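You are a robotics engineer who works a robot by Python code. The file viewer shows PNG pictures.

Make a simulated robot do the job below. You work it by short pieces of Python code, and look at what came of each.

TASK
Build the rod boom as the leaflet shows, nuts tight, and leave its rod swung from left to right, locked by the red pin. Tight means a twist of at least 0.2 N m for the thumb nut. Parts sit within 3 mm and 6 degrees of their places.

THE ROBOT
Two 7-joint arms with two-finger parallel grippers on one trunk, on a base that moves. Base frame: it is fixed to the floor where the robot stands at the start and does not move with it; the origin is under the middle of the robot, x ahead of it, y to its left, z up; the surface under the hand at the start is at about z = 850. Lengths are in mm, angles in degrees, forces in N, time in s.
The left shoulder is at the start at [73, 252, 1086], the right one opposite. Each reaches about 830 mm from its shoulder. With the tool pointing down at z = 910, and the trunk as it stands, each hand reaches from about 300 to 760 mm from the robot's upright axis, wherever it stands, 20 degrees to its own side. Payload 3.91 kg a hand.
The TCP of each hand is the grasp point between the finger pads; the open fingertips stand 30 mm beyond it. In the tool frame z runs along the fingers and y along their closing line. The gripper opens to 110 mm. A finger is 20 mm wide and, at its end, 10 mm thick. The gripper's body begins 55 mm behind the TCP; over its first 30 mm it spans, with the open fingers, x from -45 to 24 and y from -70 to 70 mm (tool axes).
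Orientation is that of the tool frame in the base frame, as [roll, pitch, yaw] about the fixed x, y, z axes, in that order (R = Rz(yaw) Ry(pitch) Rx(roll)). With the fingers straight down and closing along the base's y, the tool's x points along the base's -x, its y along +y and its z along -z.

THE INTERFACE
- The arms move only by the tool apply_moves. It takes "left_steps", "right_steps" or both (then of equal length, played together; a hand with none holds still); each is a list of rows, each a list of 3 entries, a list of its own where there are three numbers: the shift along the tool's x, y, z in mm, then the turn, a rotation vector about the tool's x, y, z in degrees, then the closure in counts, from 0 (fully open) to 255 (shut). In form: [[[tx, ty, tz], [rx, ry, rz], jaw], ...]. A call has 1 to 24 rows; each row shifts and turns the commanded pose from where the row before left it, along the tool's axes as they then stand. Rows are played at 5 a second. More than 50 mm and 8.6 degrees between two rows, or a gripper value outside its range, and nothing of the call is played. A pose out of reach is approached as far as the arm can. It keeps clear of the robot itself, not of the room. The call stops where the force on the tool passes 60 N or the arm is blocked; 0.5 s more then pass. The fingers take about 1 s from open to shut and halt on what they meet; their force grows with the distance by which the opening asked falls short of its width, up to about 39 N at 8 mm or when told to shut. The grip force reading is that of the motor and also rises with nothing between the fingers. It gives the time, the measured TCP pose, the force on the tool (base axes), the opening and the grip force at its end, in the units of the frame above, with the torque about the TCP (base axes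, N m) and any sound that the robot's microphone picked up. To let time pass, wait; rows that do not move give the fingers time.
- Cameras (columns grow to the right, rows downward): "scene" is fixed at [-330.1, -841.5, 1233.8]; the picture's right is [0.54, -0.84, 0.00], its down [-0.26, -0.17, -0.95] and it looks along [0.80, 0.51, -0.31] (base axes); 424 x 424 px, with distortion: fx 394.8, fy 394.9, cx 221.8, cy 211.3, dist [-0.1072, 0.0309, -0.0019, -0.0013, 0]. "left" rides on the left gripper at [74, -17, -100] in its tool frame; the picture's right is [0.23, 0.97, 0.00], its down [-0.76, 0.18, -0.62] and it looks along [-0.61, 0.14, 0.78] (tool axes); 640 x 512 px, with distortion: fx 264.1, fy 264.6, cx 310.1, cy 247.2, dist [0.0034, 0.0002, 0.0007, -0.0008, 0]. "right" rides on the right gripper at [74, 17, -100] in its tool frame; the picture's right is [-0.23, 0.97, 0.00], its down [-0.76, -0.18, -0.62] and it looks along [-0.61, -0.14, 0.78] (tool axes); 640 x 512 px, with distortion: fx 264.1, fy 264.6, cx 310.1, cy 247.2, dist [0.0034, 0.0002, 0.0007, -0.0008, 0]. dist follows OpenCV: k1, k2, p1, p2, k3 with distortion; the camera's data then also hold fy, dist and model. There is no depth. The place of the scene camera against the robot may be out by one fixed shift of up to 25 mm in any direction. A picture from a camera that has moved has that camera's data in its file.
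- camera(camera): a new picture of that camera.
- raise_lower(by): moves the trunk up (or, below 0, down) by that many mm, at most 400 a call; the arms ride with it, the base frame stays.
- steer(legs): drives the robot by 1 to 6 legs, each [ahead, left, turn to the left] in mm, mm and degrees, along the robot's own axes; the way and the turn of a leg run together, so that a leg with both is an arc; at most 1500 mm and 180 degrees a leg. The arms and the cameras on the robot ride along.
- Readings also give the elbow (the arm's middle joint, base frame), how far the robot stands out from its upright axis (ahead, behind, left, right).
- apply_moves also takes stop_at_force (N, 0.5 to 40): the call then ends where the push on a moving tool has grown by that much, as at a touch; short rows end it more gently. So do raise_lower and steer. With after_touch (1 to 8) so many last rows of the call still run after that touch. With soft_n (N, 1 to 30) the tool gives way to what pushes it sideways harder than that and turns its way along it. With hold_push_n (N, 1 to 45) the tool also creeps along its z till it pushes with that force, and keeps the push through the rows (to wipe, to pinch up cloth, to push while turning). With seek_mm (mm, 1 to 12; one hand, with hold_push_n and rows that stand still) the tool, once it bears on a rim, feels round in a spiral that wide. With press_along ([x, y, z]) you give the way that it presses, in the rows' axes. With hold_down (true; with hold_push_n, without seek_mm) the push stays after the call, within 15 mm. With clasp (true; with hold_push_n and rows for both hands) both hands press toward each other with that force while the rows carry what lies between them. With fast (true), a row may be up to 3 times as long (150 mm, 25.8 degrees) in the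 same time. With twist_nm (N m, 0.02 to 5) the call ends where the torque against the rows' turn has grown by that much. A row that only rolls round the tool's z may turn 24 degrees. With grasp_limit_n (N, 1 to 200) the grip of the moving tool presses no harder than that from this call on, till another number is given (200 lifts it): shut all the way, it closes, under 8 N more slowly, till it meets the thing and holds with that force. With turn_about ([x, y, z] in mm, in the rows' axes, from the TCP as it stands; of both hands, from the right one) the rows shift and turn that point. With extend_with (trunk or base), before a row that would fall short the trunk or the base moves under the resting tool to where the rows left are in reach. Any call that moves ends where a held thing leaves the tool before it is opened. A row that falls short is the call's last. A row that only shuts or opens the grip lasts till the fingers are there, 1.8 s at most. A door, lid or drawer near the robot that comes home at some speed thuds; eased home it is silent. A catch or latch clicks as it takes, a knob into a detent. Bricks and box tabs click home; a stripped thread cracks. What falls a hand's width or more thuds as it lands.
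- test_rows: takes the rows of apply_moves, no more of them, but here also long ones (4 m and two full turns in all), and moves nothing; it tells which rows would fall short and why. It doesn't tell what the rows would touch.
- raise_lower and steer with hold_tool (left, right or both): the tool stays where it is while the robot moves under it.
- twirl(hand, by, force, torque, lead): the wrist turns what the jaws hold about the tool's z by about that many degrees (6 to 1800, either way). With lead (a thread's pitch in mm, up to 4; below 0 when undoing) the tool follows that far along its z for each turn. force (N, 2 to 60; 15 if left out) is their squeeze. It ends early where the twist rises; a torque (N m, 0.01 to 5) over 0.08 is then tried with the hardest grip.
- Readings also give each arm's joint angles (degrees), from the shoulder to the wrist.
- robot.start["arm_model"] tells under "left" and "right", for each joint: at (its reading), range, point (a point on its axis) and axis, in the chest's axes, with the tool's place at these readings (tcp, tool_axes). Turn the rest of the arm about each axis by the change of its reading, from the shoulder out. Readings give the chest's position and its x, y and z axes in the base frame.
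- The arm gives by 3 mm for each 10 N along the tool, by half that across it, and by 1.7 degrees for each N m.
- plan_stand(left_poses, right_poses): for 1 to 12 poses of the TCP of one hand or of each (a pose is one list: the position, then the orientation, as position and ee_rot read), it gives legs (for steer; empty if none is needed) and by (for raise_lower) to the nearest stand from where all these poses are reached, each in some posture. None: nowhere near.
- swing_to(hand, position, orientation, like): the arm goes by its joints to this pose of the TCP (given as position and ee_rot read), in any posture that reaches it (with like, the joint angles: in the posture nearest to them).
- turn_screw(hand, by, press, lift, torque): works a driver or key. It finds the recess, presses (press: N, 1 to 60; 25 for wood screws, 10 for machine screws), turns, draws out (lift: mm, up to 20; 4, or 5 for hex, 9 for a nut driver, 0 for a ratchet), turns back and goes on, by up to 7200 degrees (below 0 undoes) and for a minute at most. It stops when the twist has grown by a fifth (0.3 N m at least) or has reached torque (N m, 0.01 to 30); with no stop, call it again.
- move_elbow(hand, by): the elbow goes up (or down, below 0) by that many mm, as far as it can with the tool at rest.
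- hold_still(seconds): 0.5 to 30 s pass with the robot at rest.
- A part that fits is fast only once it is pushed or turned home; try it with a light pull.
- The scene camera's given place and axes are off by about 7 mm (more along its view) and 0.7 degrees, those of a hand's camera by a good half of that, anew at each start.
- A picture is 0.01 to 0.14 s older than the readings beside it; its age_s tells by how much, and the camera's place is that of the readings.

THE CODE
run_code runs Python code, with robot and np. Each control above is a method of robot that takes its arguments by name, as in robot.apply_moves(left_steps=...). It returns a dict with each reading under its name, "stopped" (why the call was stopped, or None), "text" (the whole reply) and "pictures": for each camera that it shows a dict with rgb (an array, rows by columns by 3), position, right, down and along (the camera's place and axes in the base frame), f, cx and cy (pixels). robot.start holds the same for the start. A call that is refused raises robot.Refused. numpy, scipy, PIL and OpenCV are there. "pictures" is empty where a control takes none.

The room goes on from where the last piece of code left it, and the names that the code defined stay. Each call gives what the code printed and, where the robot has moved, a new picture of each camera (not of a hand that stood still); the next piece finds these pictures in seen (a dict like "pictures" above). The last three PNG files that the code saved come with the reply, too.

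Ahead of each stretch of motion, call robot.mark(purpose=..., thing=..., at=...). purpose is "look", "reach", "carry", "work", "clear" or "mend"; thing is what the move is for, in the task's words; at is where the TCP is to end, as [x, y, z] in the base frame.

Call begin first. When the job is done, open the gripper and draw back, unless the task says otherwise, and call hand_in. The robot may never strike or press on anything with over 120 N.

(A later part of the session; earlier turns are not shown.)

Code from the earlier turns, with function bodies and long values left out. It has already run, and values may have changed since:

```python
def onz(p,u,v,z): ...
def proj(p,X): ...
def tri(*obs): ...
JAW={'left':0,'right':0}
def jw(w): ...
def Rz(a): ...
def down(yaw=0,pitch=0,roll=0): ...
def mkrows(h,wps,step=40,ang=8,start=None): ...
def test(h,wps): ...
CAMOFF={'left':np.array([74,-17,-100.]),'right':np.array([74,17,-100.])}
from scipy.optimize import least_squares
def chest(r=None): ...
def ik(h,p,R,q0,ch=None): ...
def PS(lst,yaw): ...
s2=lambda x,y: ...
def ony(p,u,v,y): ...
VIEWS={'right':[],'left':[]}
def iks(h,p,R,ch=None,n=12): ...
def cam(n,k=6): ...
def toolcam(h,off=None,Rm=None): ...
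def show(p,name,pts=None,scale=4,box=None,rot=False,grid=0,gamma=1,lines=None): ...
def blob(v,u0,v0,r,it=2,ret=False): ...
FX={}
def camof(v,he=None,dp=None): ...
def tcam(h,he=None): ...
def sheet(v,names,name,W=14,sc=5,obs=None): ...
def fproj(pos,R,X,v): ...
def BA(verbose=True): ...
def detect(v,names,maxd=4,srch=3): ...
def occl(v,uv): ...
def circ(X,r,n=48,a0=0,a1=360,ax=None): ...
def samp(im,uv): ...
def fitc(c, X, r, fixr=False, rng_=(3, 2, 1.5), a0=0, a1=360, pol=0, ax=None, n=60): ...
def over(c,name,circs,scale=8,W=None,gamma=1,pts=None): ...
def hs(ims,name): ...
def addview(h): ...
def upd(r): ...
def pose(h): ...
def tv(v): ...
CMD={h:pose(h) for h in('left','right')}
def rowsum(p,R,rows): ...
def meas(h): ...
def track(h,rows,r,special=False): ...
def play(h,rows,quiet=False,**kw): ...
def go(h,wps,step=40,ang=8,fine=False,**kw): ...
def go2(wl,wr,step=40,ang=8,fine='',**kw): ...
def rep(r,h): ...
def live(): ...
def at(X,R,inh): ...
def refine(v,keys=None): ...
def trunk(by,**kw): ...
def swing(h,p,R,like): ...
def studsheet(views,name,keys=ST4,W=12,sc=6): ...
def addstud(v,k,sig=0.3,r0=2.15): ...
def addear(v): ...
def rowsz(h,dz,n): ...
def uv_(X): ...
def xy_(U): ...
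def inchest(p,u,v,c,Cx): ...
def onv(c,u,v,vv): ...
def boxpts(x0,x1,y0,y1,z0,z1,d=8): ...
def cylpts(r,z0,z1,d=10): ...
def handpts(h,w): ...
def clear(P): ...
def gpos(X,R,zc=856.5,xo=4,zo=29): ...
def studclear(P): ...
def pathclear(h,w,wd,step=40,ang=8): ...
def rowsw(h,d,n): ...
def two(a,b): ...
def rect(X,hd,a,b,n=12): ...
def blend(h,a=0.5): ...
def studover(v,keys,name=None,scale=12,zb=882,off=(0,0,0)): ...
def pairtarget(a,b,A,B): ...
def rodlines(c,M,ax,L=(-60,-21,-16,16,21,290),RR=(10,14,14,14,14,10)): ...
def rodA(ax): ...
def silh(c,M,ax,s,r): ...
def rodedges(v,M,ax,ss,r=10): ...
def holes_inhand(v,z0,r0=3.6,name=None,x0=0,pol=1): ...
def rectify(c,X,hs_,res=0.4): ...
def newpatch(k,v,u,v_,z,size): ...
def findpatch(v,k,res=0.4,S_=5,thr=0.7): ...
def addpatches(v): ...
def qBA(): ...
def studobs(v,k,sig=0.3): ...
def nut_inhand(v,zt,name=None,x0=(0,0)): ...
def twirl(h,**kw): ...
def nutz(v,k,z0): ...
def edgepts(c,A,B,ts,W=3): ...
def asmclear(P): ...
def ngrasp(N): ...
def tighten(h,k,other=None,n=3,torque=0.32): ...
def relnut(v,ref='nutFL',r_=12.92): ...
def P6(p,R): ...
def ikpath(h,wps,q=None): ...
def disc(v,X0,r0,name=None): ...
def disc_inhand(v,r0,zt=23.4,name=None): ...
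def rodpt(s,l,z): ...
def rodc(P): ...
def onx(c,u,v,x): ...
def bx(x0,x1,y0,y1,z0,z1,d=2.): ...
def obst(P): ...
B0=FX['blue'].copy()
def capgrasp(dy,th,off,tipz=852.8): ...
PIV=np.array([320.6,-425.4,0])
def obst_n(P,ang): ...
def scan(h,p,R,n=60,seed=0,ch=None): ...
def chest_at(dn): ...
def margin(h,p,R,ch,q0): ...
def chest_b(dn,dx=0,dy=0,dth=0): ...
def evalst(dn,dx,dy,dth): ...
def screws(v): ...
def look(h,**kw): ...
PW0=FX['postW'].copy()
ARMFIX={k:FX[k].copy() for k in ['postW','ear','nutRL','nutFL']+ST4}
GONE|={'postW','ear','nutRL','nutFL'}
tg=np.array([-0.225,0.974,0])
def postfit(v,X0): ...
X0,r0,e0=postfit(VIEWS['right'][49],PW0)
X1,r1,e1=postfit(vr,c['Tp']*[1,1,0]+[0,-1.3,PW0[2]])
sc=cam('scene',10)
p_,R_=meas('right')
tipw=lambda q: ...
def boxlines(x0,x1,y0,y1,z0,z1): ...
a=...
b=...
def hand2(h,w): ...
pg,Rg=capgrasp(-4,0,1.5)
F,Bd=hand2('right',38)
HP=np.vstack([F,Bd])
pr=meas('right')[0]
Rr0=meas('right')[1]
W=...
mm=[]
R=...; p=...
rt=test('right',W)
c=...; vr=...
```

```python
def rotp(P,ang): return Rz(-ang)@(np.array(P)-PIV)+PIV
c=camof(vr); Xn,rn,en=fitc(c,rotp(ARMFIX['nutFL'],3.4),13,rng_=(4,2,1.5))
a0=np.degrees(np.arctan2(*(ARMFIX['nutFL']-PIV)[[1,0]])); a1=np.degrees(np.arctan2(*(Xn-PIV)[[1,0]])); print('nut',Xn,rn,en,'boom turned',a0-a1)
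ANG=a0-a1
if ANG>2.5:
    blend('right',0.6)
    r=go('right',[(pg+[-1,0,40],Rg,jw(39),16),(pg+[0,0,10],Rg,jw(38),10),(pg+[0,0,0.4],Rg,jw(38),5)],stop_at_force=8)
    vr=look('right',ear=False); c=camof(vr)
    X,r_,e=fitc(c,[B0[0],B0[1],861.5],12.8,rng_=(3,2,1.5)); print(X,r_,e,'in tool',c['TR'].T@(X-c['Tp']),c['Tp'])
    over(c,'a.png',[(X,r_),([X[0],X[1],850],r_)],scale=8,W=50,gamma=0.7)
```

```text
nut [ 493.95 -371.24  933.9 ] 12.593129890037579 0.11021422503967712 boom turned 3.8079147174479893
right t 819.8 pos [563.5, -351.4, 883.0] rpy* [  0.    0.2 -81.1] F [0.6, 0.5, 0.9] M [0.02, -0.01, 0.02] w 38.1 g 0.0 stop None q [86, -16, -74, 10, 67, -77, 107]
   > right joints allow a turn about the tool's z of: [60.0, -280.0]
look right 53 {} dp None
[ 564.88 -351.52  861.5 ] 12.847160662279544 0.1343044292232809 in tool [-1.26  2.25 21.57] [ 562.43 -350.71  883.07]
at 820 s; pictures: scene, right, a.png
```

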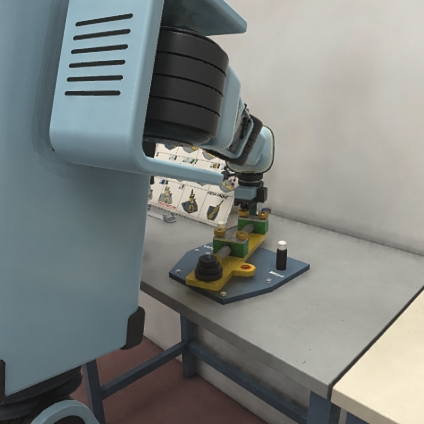

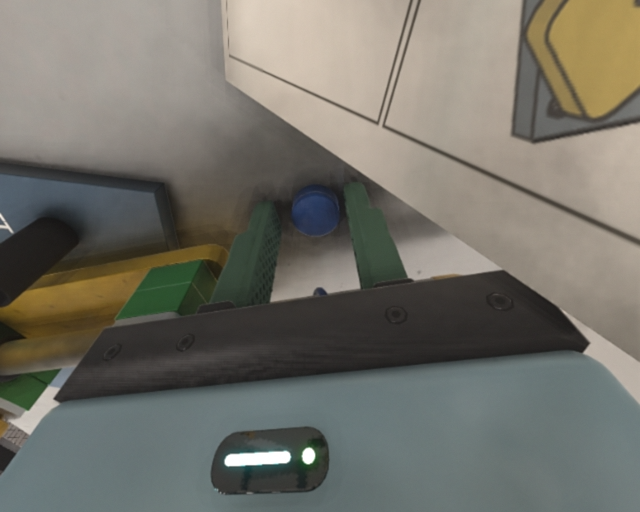

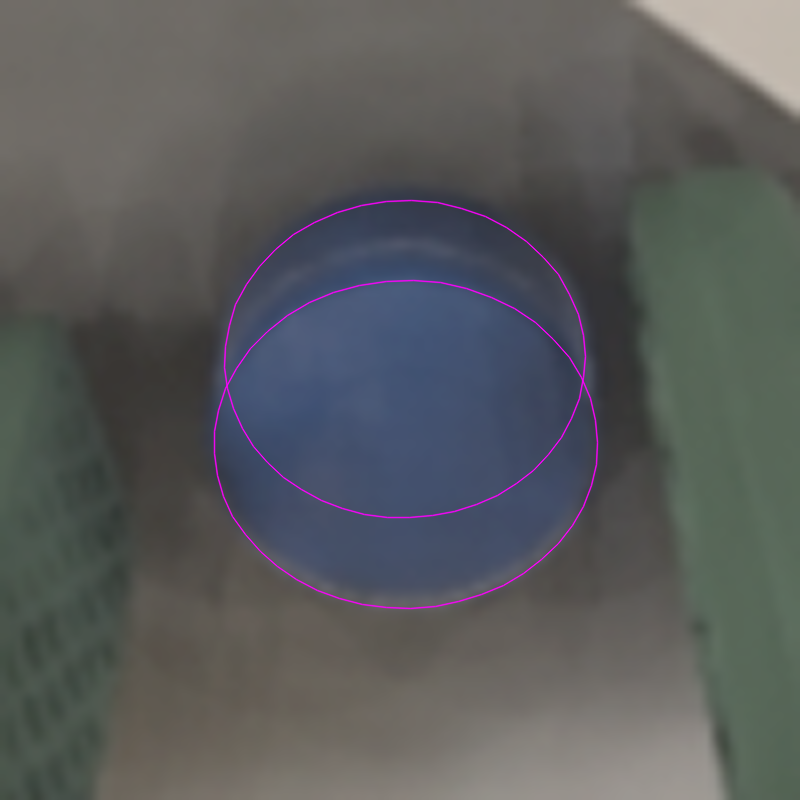

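```python
r=play('right',[[[0,1.3,0.8],[0,0,0],int(jw(31))],[[0,0,0],[0,0,0],int(jw(26))],[[0,0,0],[0,0,0],int(jw(14))],[[0,0,0],[0,0,0],int(jw(14))]])
vr=addview('right'); c=tv(vr); zt=camof(vr)['Tp'][2]-850; print('table in tool',zt, meas('right')[0][2]-850)
ims=[]
Xb,rb,eb=fitc(c,[-1.3,0,zt],13.2,fixr=True,rng_=(2.5,1.5),a0=-70,a1=70); print('bottom',Xb,eb)
Xt,rt,et=fitc(c,[-1.3,0,zt-11],12.9,rng_=(2.5,1.5)); print('top',Xt,rt,et)
hs([over(c,None,[(Xb,13.2),(Xt,rt)],scale=10,W=40,gamma=0.6),show(c,None,None,10,(272,168,352,248),gamma=0.6)],'a.png')
```

```text
right t 821.3 pos [562.7, -351.3, 882.2] rpy* [  0.2  -0.1 -81.1] F [-0.2, -0.4, 0.9] M [0.01, 0.02, -0.01] w 24.2 g 39.6 stop None q [86, -14, -75, 15, 67, -78, 110]
   > right joints allow a turn about the tool's z of: [0.0, 0.0]
table in tool 31.288380542422715 32.200000000000045
bottom [ 0.31  0.26 31.29] 0.05002476843458532
top [-0.46  0.05 20.29] 12.805886014560762 0.15209793124035176
at 821 s; pictures: scene, right, a.png
```

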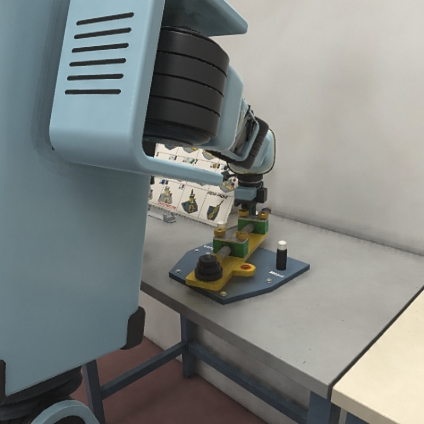

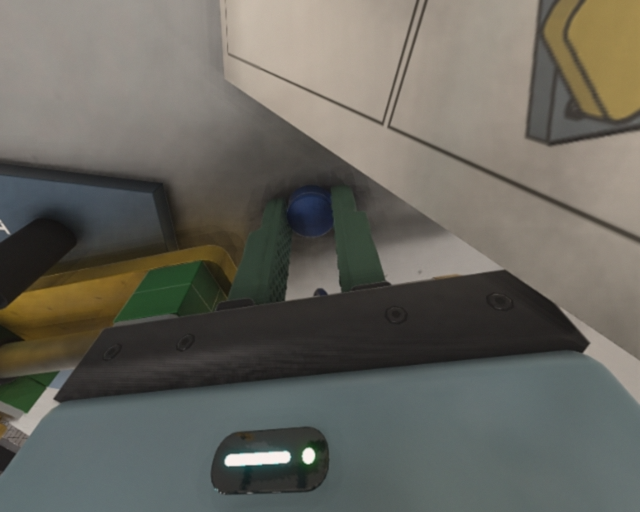

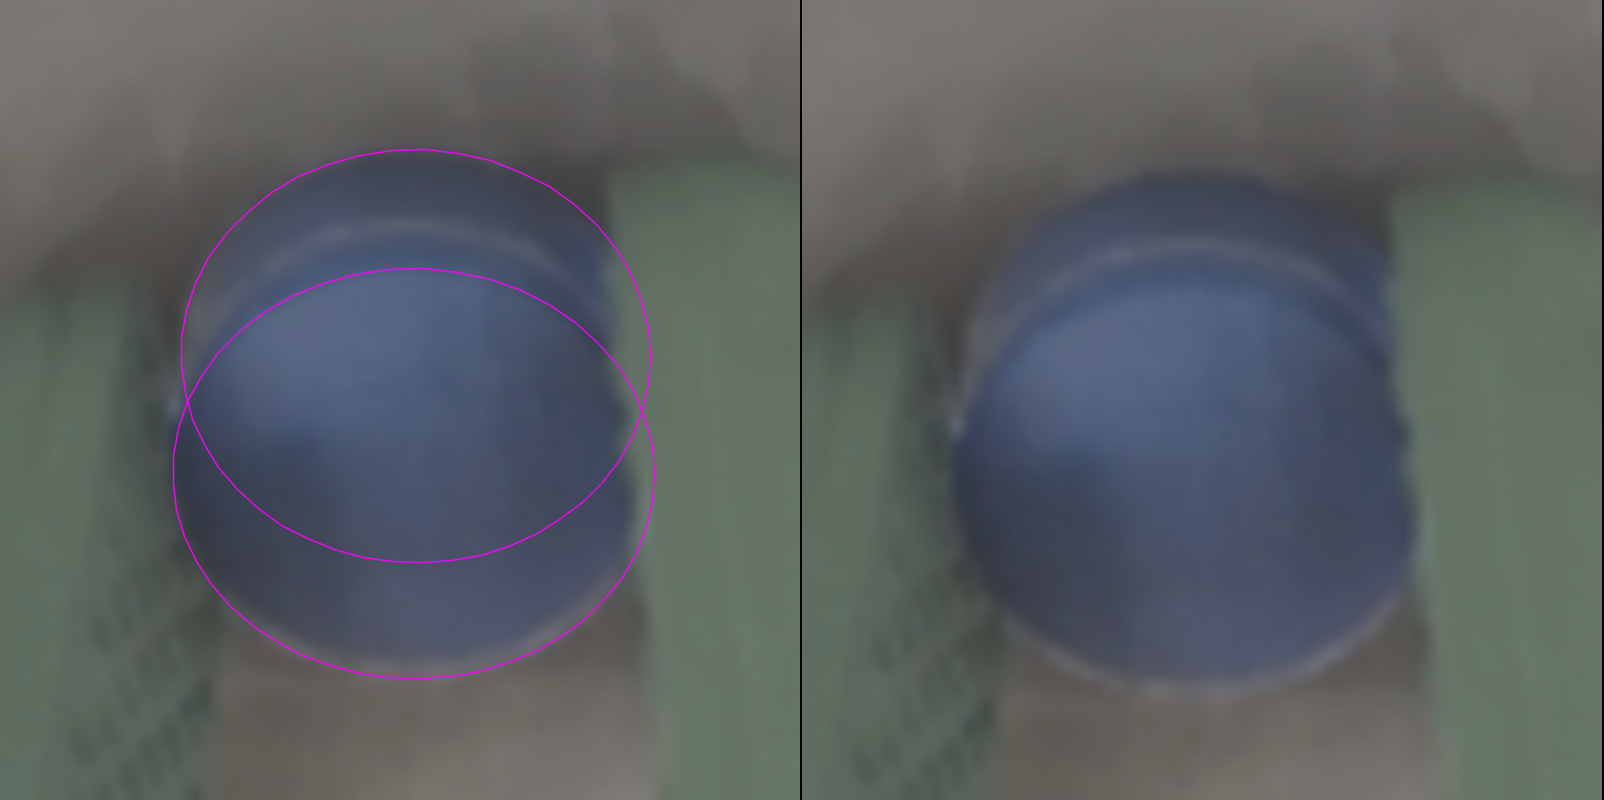

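```python
inB=np.array([-0.3,0.15,31.8]); GONE|={'blue'}
PW1=rotp(PW0,3.65); RW=down(5); hov=at(PW1+[0,0,5],RW,inB); print(PW1,hov)
pr,Rr0=CMD['right']
robot.mark(purpose='carry',thing='blue cap',at=[float(x) for x in hov+[0,0,-15]])
r=go('right',[(pr+[-1,0,20],Rr0,None,10),(pr+[-4,0,70],Rr0,None,25),(pr+[-45,-10,112],down(-72),None),([340,-420,998],down(-22),None),(hov+[24,2,14],RW,None,30)])
vr=look('right',ear=False); c=camof(vr)
X1,r1,e1=postfit(vr,PW1); print(X1,r1,e1)
hs([over(c,None,[(X1,r1),([X1[0],X1[1],919],18)],scale=10,W=40,gamma=0.7),over(tv(vr),None,[(Xb,13.2),(Xt,rt)],scale=10,W=40,gamma=0.7)],'a.png')
```

```text
[ 236.17 -439.4   930.21] [ 235.89 -439.58  967.01]
right t 825.7 pos [260.2, -437.1, 981.1] rpy* [-0.3  0.2  4.8] F [0.4, -0.6, -0.7] M [0.03, 0.0, -0.02] w 24.2 g 39.2 stop None q [82, 35, -82, 132, 74, -98, 90]
   > right joints allow a turn about the tool's z of: [90.0, -260.0]
look right 55 {'tL': 0.05, 'cB': 0.23, 'cL': 0.16, 'cR': 0.15} dp [ 0.03  0.21 -0.32  0.01  0.01 -0.04]
[ 236.56 -439.2   930.21] 4.51056076573212 0.14849925191294844
at 826 s; pictures: scene, right, a.png
```

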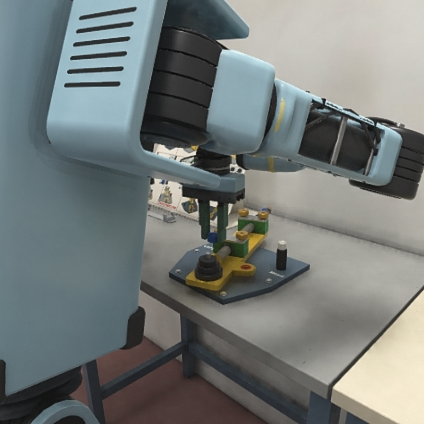

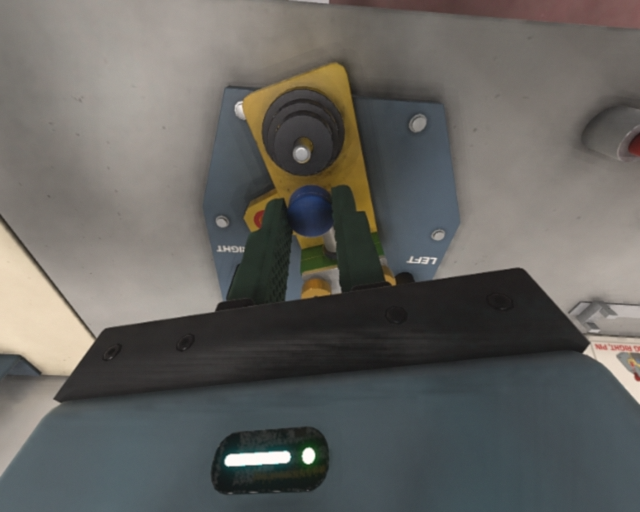

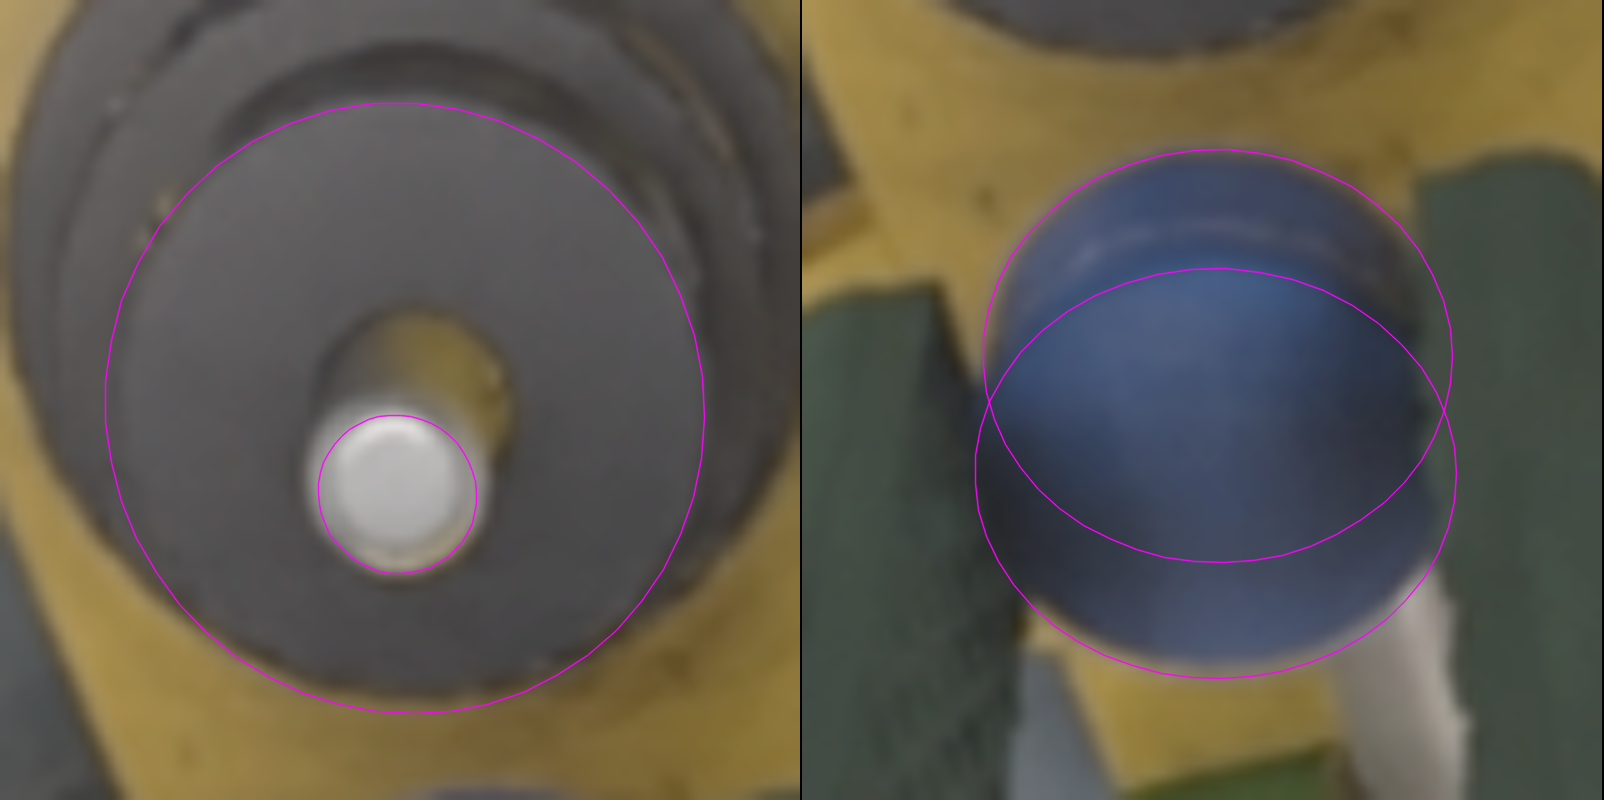

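```python
PW1=np.array([236.05,-439.3,930.2]); hov=at(PW1+[0,0,4],RW,inB)
blend('right',0.6)
r=go('right',[(hov+[4,0,3],RW,None,25),(hov,RW,None)])
vr=look('right',ear=False); c=camof(vr); cb=c['Tp']+c['TR']@inB; print('cap bottom',cb)
d=np.r_[(PW1-cb)[:2]*0.7,0]; print(d)
if np.linalg.norm(d)<2.5:
    r=play('right',rowsw('right',d+[0,0,-2],1)+rowsw('right',[0,0,-15],9),stop_at_force=4)
    vr=look('right',ear=False); c=camof(vr); cb=c['Tp']+c['TR']@inB; print('cap bottom',cb)
    show(c,'a.png',None,8,(262,150,362,250),gamma=0.6)
```

```text
right t 826.6 pos [236.5, -437.2, 965.3] rpy* [ 0.1 -0.3  4.8] F [0.9, 0.6, 0.1] M [0.05, -0.01, 0.01] w 24.2 g 39.2 stop None q [80, 36, -84, 136, 70, -98, 93]
   > right joints allow a turn about the tool's z of: [80.0, -270.0]
look right 56 {'cB': 0.06, 'cL': 0.24} dp [ 0.61 -0.36  0.68  0.01 -0.02 -0.01]
cap bottom [ 236.79 -437.53  933.78]
[-0.52 -1.24  0.  ]
right t 828.7 pos [235.5, -439.2, 956.2] rpy* [ 0.1 -0.3  4.8] F [1.3, 4.4, -3.0] M [0.01, 0.03, 0.06] w 24.2 g 39.3 stop stopped in row 8 (right hand): the force on the tool changed by as much as was asked; the commanded pose now lies on the row's line, as far along as the tool got q [79, 36, -85, 135, 69, -97, 92]
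   > right joints allow a turn about the tool's z of: [90.0, -270.0]
   > heard: snap
   > stopped in row 8 (right hand): the force on the tool changed by as much as was asked; the commanded pose now lies on the row's line, as far along as the tool got
look right 57 {'cB': 0.05, 'cL': 0.03, 'cR': 0.08} dp [ 0.2   0.24 -0.11  0.01  0.   -0.01]
cap bottom [ 235.87 -438.8   924.05]
at 829 s; pictures: scene, right, a.png
```

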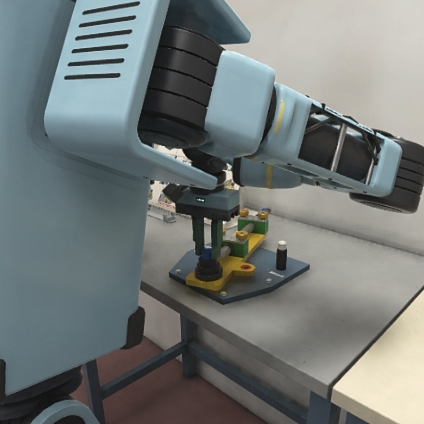

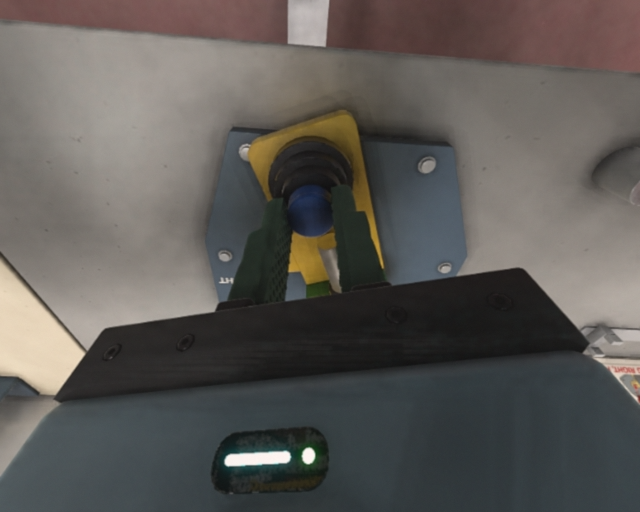

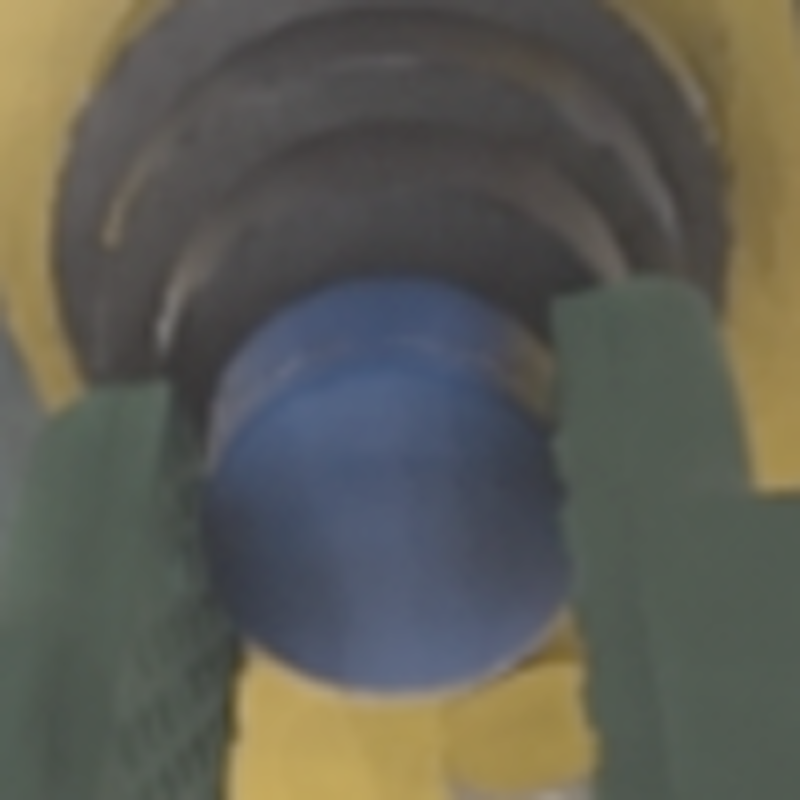

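```python
r=upd(robot.hold_still(seconds=0.5)); print('mean',r['right_mean force'],r['right_position'])
robot.mark(purpose='work',thing='blue cap',at=[float(x) for x in meas('right')[0]+[0,0,-1]])
r=play('right',[[[0,0,0],[0,0,0],int(JAW['right'])]]*4,hold_push_n=14)
vr=look('right',ear=False); c=camof(vr); cb=c['Tp']+c['TR']@inB; print('cap bottom',cb, r.get('right_mean force'))
hs([show(VIEWS['right'][57],None,None,7,(262,150,362,250),gamma=0.6),show(c,None,None,7,(262,150,362,250),gamma=0.6)],'a.png')
```

```text
mean [1.25, 4.18, -2.47] [235.5, -439.2, 956.2]
right t 830.2 pos [235.4, -439.2, 956.1] rpy* [ 0.1 -0.5  5. ] F [-0.6, 1.6, 13.5] M [-0.07, 0.03, 0.0] w 24.2 g 39.2 stop None q [78, 36, -85, 135, 68, -97, 92]
   > right joints allow a turn about the tool's z of: [90.0, -270.0]
look right 58 {'cB': 0.06, 'cL': 0.12, 'cR': 0.09} dp [-0.23 -0.57  0.23 -0.   -0.   -0.02]
cap bottom [ 236.09 -438.86  923.8 ] [0.23, 1.96, 14.39]
at 830 s; pictures: scene, a.png
```

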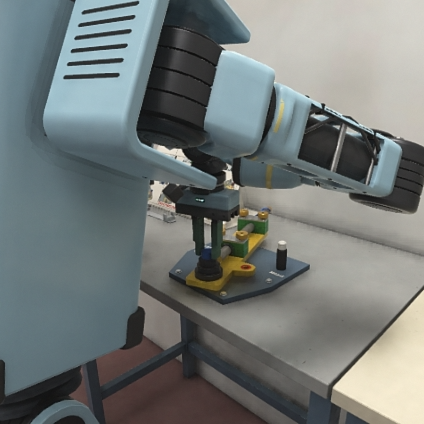

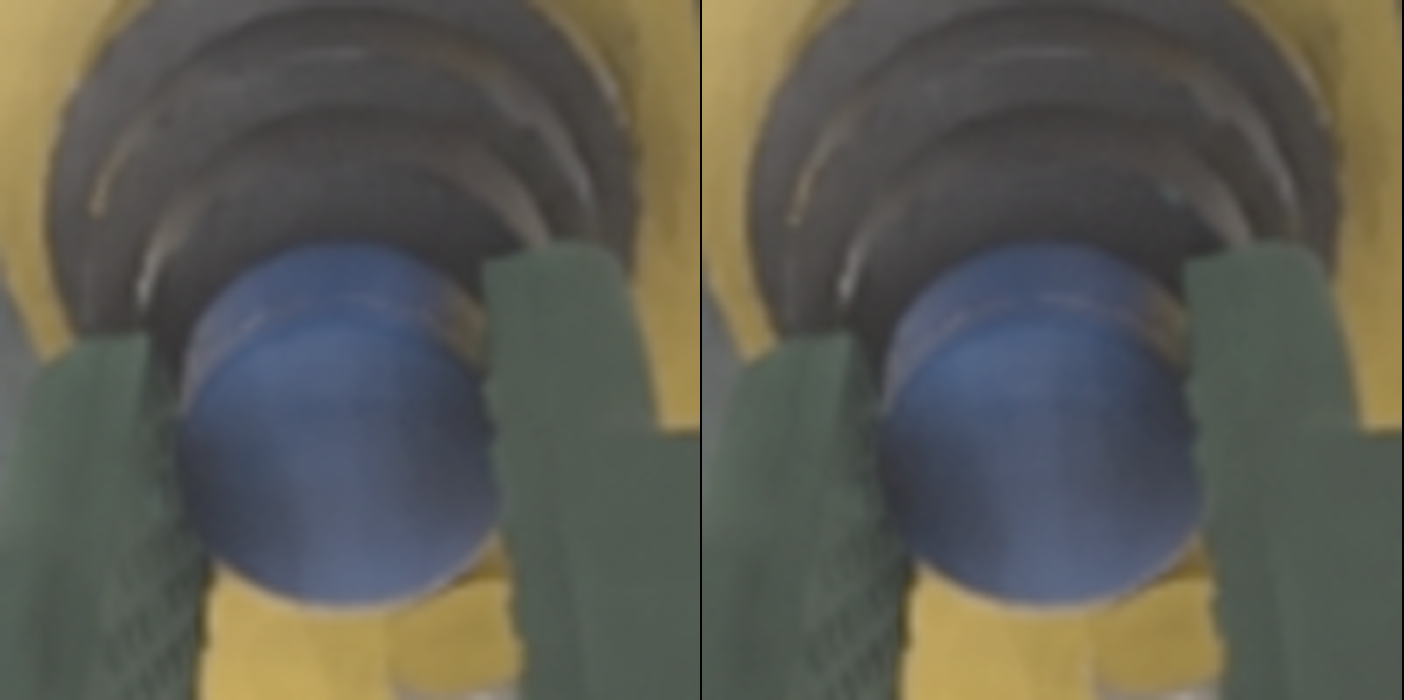

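```python
ims=[]
for i,box,sc in [(70,(265,110,345,210),7),(66,(460,250,560,340),7),(61,(420,240,520,330),7)]:
    ims.append(show(VIEWS['left'][i],None,None,sc,box,grid=10,gamma=0.8))
hs(ims,'a.png')
sc_=cam('scene',6)
# earlier side views of the pin
cand=[]
for h in VIEWS:
    for i,vv in enumerate(VIEWS[h]):
        cc=camof(vv); P=np.array([277,-199,900.]); d=P-cc['position']; 
        if d@cc['along']>0:
            uv=proj(cc,P); n=np.linalg.norm(d)
            if 40<uv[0]<600 and 40<uv[1]<260: cand.append((round(float(np.degrees(np.arccos(-d[2]/n)))),round(n),h,i))
print(sorted(cand))
```

```text
[(12, 462, 'right', 1), (15, 367, 'right', 0), (22, 187, 'left', 69), (22, 188, 'left', 70), (24, 493, 'right', 2), (55, 290, 'left', 52), (56, 275, 'left', 55), (56, 285, 'left', 53)]
at 830 s; pictures: a.png
```

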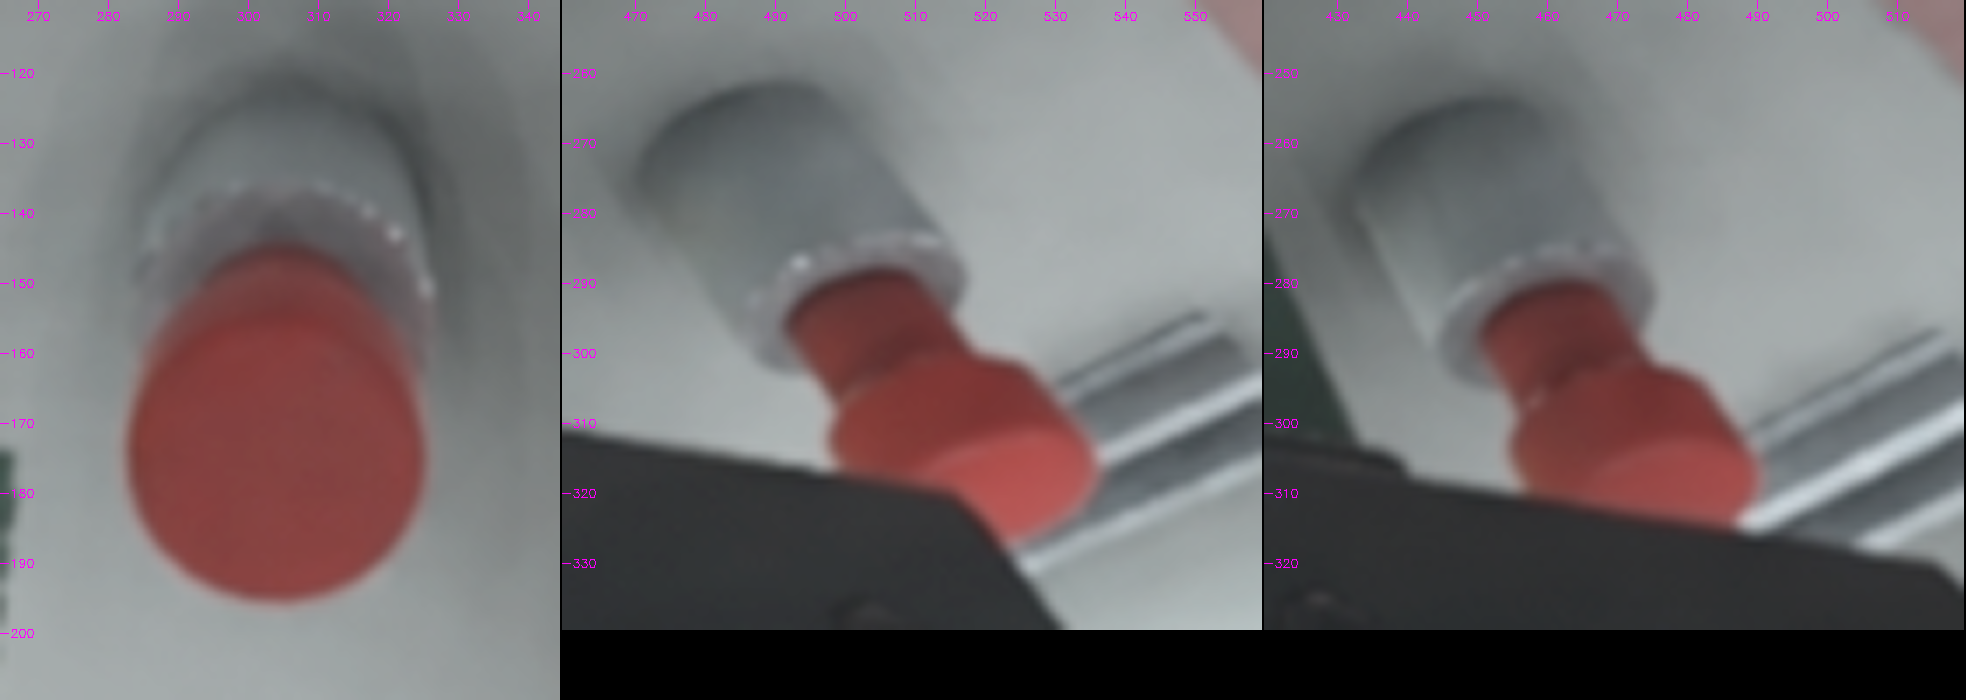

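```python
c70,c66,c61,c55=[camof(VIEWS['left'][i]) for i in(70,66,61,55)]
top,res=tri((c70,304,174.6),(c66,521.8,319.6)); print('top',top,res)
def fitcircle_multi(obs,z0,r0,xy0,fixz=False):
    def f(x):
        o=[]
        for cc,pts in obs:
            for q in pts:
                P=onz(cc,*q,z0 if fixz else x[2]); o.append(np.hypot(*(P[:2]-x[:2]))-x[3])
        return o
    s=least_squares(f,[*xy0,z0,r0]); return np.round(s.x,1),np.round(np.abs(s.fun).max(),2)
p70=lambda x,y:(265+(x+.5)/7-.5,110+(y+.5)/7-.5); p66=lambda x,y:(460+(x-562+.5)/7-.5,250+(y+.5)/7-.5); p61=lambda x,y:(420+(x-1264+.5)/7-.5,240+(y+.5)/7-.5)
print('knob top',fitcircle_multi([(c70,[p70(127,455),p70(426,460),p70(277,604),p70(277,315),p70(170,560),p70(385,560)]),(c66,[p66(930,478),p66(990,440),p66(1060,428),p66(1098,462),p66(1070,515),p66(1020,541)]),(c61,[p61(1600,480),p61(1660,445),p61(1720,437),p61(1758,475)])],925,12,[277,-199]))
print('holder top',fitcircle_multi([(c70,[p70(275,184),p70(370,210),p70(395,233),p70(425,288),p70(200,200),p70(150,250)]),(c66,[p66(752,300),p66(800,262),p66(870,238),p66(925,238),p66(966,275),p66(765,365),p66(745,335)]),(c61,[p61(1440,340),p61(1465,295),p61(1510,262),p61(1570,245),p61(1630,255),p61(1657,295),p61(1460,382)])],888,15,[277,-199]))
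print('holder foot',fitcircle_multi([(c66,[p66(637,165),p66(680,112),p66(740,85),p66(800,82)]),(c61,[p61(1355,180),p61(1400,125),p61(1460,99),p61(1520,100)]),(c70,[p70(280,85),p70(200,115),p70(370,115)])],850,15,[277,-199],True))
print('neck foot',fitcircle_multi([(c70,[p70(280,243),p70(230,260),p70(330,260)]),(c66,[p66(785,322),p66(820,283),p66(870,267),p66(915,272)]),(c61,[p61(1478,335),p61(1510,297),p61(1560,279),p61(1605,285)])],888,9,[277,-199]))
ims=[]
for cc in (c66,c61,c55):
    ims.append(over(cc,None,[([top[0],top[1],z],r_) for z,r_ in [(top[2],12),(top[2]-12,12),(850,15),(884,15),(884,9)]],scale=7,W=50,gamma=0.8))
hs(ims,'a.png')
```

```text
top [ 274.91 -201.48  916.03] [0.1 0.1]
knob top (array([ 275.4, -201.2,  916.4,   13.3]), np.float64(1.8))
holder top (array([ 276. , -201.3,  882.4,   15.4]), np.float64(0.89))
holder foot (array([ 276. , -201.6, 1766. ,   16.1]), np.float64(0.47))
neck foot (array([ 276.3, -200.8,  882.7,    9.6]), np.float64(0.7))
at 830 s; pictures: none, as the robot has not moved
```

```python
PIN=np.array([275.6,-201.2,916.2]); FX['pin']=PIN.copy(); PIV=np.array([320.3,-425.5,0]); H0=12.93
def boom(r_,ang,l=0,z=920.): 
    a=np.radians(H0-ang); return np.array([PIV[0]+r_*np.cos(a)-l*np.sin(a),PIV[1]+r_*np.sin(a)+l*np.cos(a),z])
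pr,Rr0=meas('right')
robot.mark(purpose='clear',thing='blue cap',at=[float(x) for x in pr+[0,0,30]])
r=play('right',[[[0,0,-3.5],[0,0,0],int(JAW['right'])],[[0,0,0],[0,0,0],int(jw(26))],[[0,0,0],[0,0,0],int(jw(32))],[[0,0,0],[0,0,0],int(jw(36))]])
CMD['right']=meas('right')
RB=down(H0-3.75); top_=boom(138,3.75,0,955)
robot.mark(purpose='reach',thing='rod',at=[float(x) for x in boom(138,3.75,0,920)])
wr=[(pr+[0,0,26],None,jw(36),26),(pr+[30,5,40],None,None),(boom(110,3.75,0,992),RB,jw(30)),(boom(138,3.75,0,978),RB,jw(29)),(top_,RB,jw(29),25)]
wl=[([PIN[0],PIN[1],950],down(3),jw(42),6)]
r=go2(wl,wr)
vr=look('right',ear=False); vl=look('left',ear=False)
c=camof(vl); X,r_,e=fitc(c,PIN,13,rng_=(3,2,1.5)); print('knob',X,r_,e,c['Tp'])
i1=over(c,None,[(X,r_),([X[0],X[1],882.5],15.5)],scale=6,W=50,gamma=0.8)
c=camof(vr); ls=[proj(c,np.array([boom(q,3.75,l,899) for q in (60,160)])) for l in(-9,9)]
i2=show(c,None,proj(c,PW1+[0,0,8]),3,(200,20,420,260),lines=ls,gamma=0.8); hs([i1,i2],'b.png'); print(c['Tp'],top_)
```

```text
right t 831.5 pos [235.0, -439.8, 955.0] rpy* [ 0.4 -0.1  5. ] F [0.9, -0.2, -0.7] M [-0.01, 0.01, -0.08] w 36.1 g 0.0 stop None q [78, 36, -85, 135, 69, -97, 92]
   > right joints allow a turn about the tool's z of: [90.0, -270.0]
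left t 834.1 pos [274.3, -201.6, 951.5] rpy* [-0.  -0.1  3.1] F [-0.1, -0.2, 0.9] M [0.0, -0.01, -0.02] w 42.9 g 0.0 stop None q [87, 37, -92, 128, -108, 89, -85]
   > left joints allow a turn about the tool's z of: [90.0, -270.0]
right t 834.1 pos [454.0, -404.2, 953.2] rpy* [-0.4  0.1  9.3] F [0.7, 0.9, -0.1] M [0.01, 0.03, 0.0] w 29.2 g 0.0 stop None q [86, 21, -81, 86, 73, -92, 54]
   > right joints allow a turn about the tool's z of: [120.0, -220.0]
look right 59 {'tL': 0.18, 'pcR': 0.08, 'capL': 1.25} dp [ 0.32 -0.12 -0.37  0.03  0.03  0.01]
look left 71 {'tL': 0.01, 'cB': 0.15, 'cL': 0.09} dp [ 1.52 -0.52  0.39 -0.01 -0.02  0.03]
knob [ 275.66 -201.08  916.2 ] 13.53308095673025 0.10474253640981429 [ 275.35 -202.05  951.03]
[ 455.1  -405.21  953.75] [ 456.53 -403.48  955.  ]
at 834 s; pictures: scene, right, left, b.png
```

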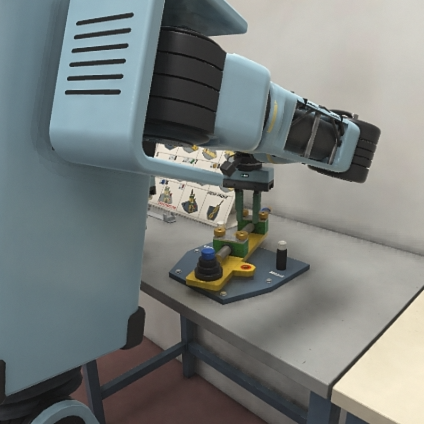

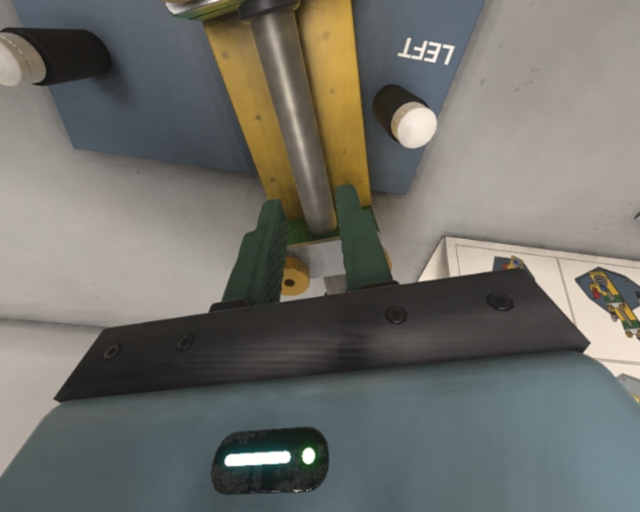

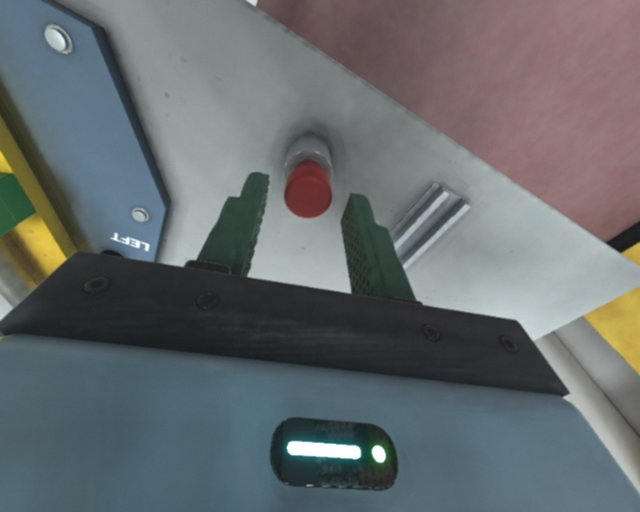

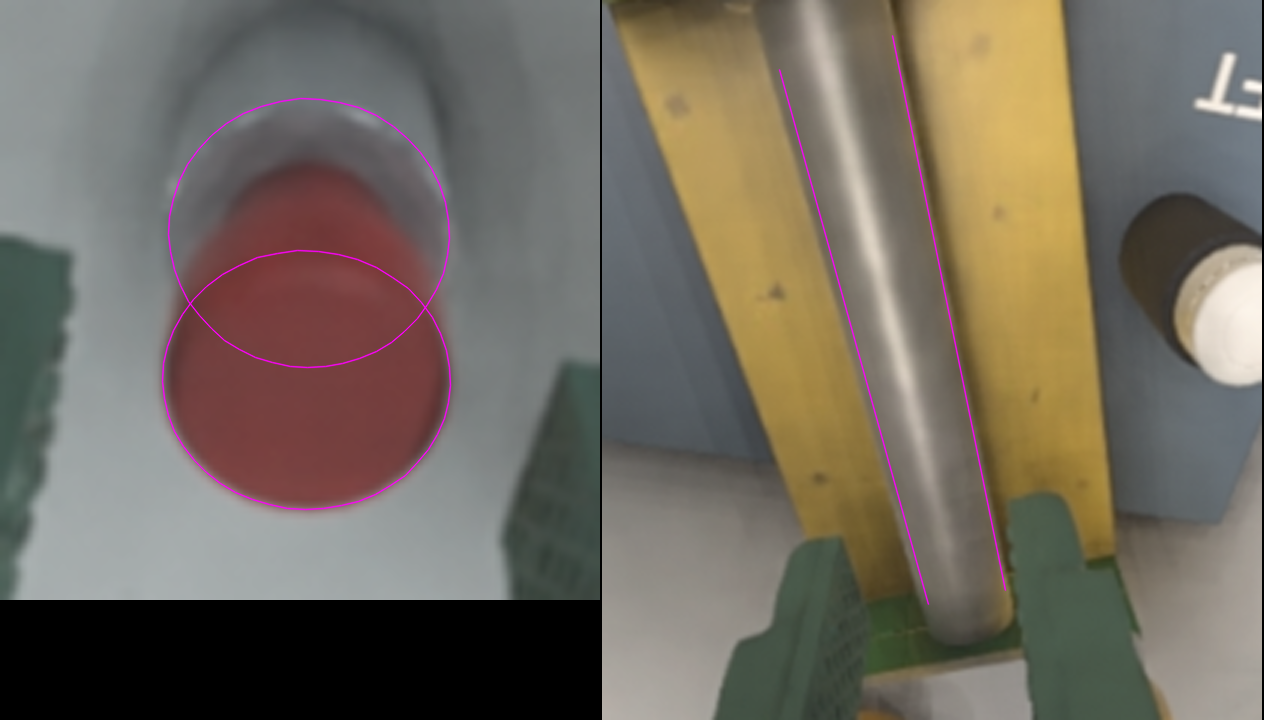

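```python
blend('left',0.6); blend('right',0.5)
A0=4.05
r=go2([([X[0],X[1],938],down(3),jw(38),7),([X[0],X[1],927],down(3),jw(35),6),(None,None,jw(28)),(None,None,jw(15)),(None,None,jw(15))],[(boom(138,A0,0,934),down(H0-A0),jw(28),11),(boom(138,A0,0,920),down(H0-A0),jw(28),7)])
vl=look('left',ear=False); vr=look('right',ear=False); c=camof(vl); zt=c['Tp'][2]-916.2; print('knob top in tool z',zt)
ct=tv(vl); Xk,rk,ek=fitc(ct,[0,0,zt],13.5,rng_=(3,2,1.5)); print(Xk,rk,ek)
over(ct,'a.png',[(Xk,rk),(Xk+[0,0,33.7],15.5)],scale=7,W=50,gamma=0.8)
```

```text
left t 836.2 pos [274.5, -200.9, 926.8] rpy* [0.1 0.  3.1] F [0.6, 0.6, 0.0] M [0.01, 0.0, 0.02] w 25.9 g 37.6 stop None q [85, 37, -94, 127, -111, 87, -86]
   > left joints allow a turn about the tool's z of: [90.0, -270.0]
right t 836.2 pos [457.0, -402.6, 920.0] rpy* [-0.3  0.1  8.7] F [0.3, -0.5, 0.4] M [0.03, 0.02, 0.04] w 28.3 g 0.0 stop None q [84, 20, -83, 83, 72, -88, 53]
   > right joints allow a turn about the tool's z of: [140.0, -220.0]
look left 72 {'cB': 0.02, 'cL': 0.14} dp [ 0.42  0.54  0.42 -0.   -0.01  0.01]
look right 60 {'tL': 0.19, 'pcR': 0.03, 'capL': 1.34} dp [-0.19 -0.21  0.6   0.04  0.05  0.02]
knob top in tool z 9.879137023817407
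[-0.6   0.27  9.88] 13.121872168913264 0.09359697494541216
at 836 s; pictures: scene, right, left, a.png
```

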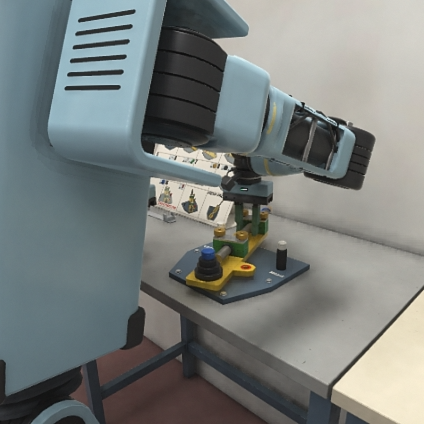

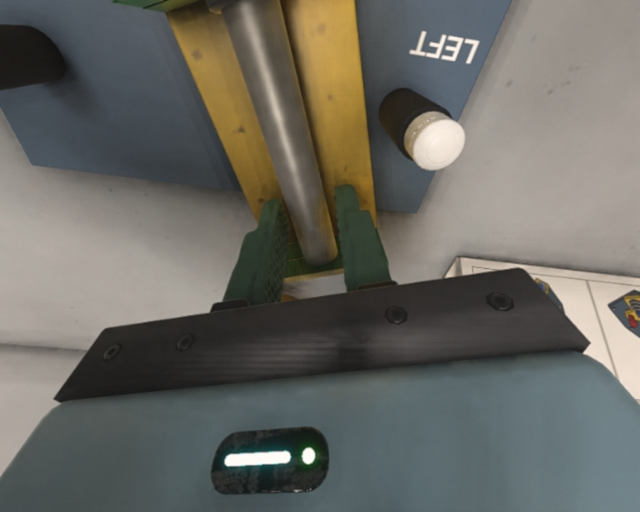

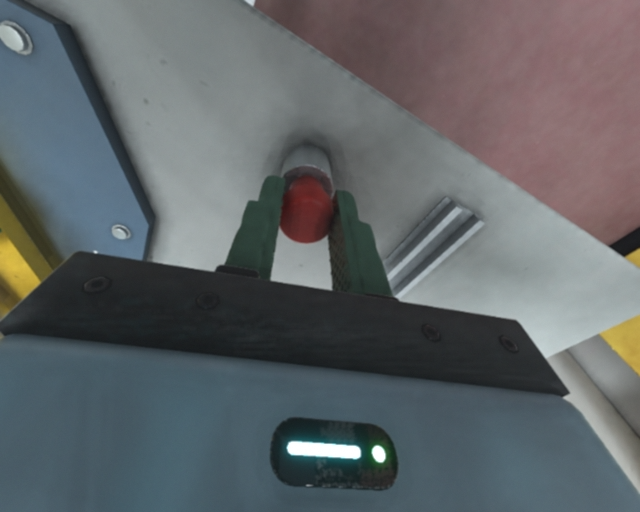

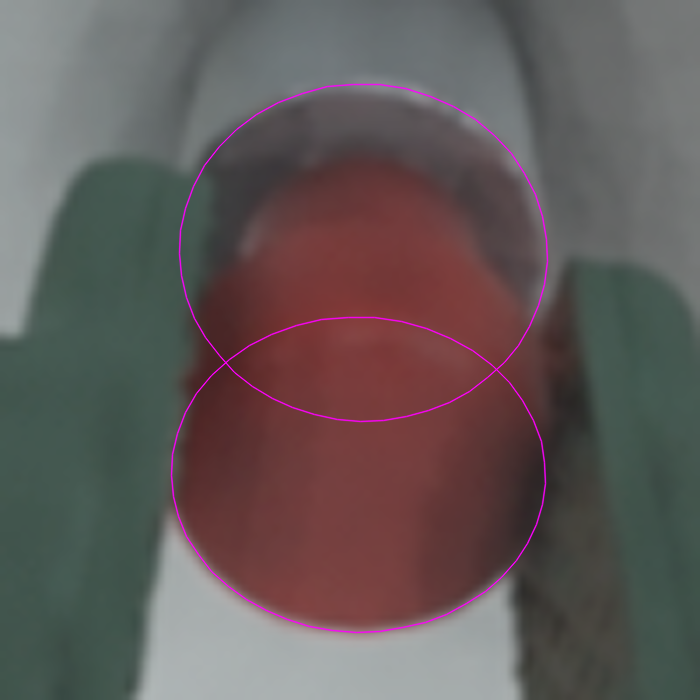

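```python
angs=list(np.linspace(A0,48.5,15)[1:])+list(48.5+0.8*np.arange(1,11))
W=[(boom(138,a,0,920),down(H0-max(a-2.5,A0)),None) for a in angs]
rt=test('right',W)
robot.mark(purpose='work',thing='rod',at=[float(x) for x in boom(138,52.5,0,920)])
if 'every row' in rt['text']:
    r=go('right',W,stop_at_force=11)
    p_=meas('right')[0]; print('hand angle',H0-np.degrees(np.arctan2(*(p_-PIV)[[1,0]])))
    vr=look('right',ear=False,skip=('capL',)); c=camof(vr)
    show(c,'a.png',proj(c,np.array([FX['capR']])),3,(120,0,480,270),gamma=0.7)
```

```text
every row is in reach
right t 837.3 pos [458.4, -408.2, 919.8] rpy* [-0.1  0.1  8.6] F [0.6, 1.0, 0.5] M [0.01, 0.01, 0.0] w 28.3 g 0.0 stop stopped in row 2 (right hand): the force on the tool changed by as much as was asked; the commanded pose now lies on the row's line, as far along as the tool got q [84, 20, -83, 83, 72, -88, 53]
   > right joints allow a turn about the tool's z of: [140.0, -220.0]
   > stopped in row 2 (right hand): the force on the tool changed by as much as was asked; the commanded pose now lies on the row's line, as far along as the tool got
hand angle 5.789665289593535
look right 61 {'tL': 0.08, 'pcR': 0.1} dp [ 0.35 -1.57  0.21 -0.02 -0.   -0.07]
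at 837 s; pictures: scene, right, a.png
```

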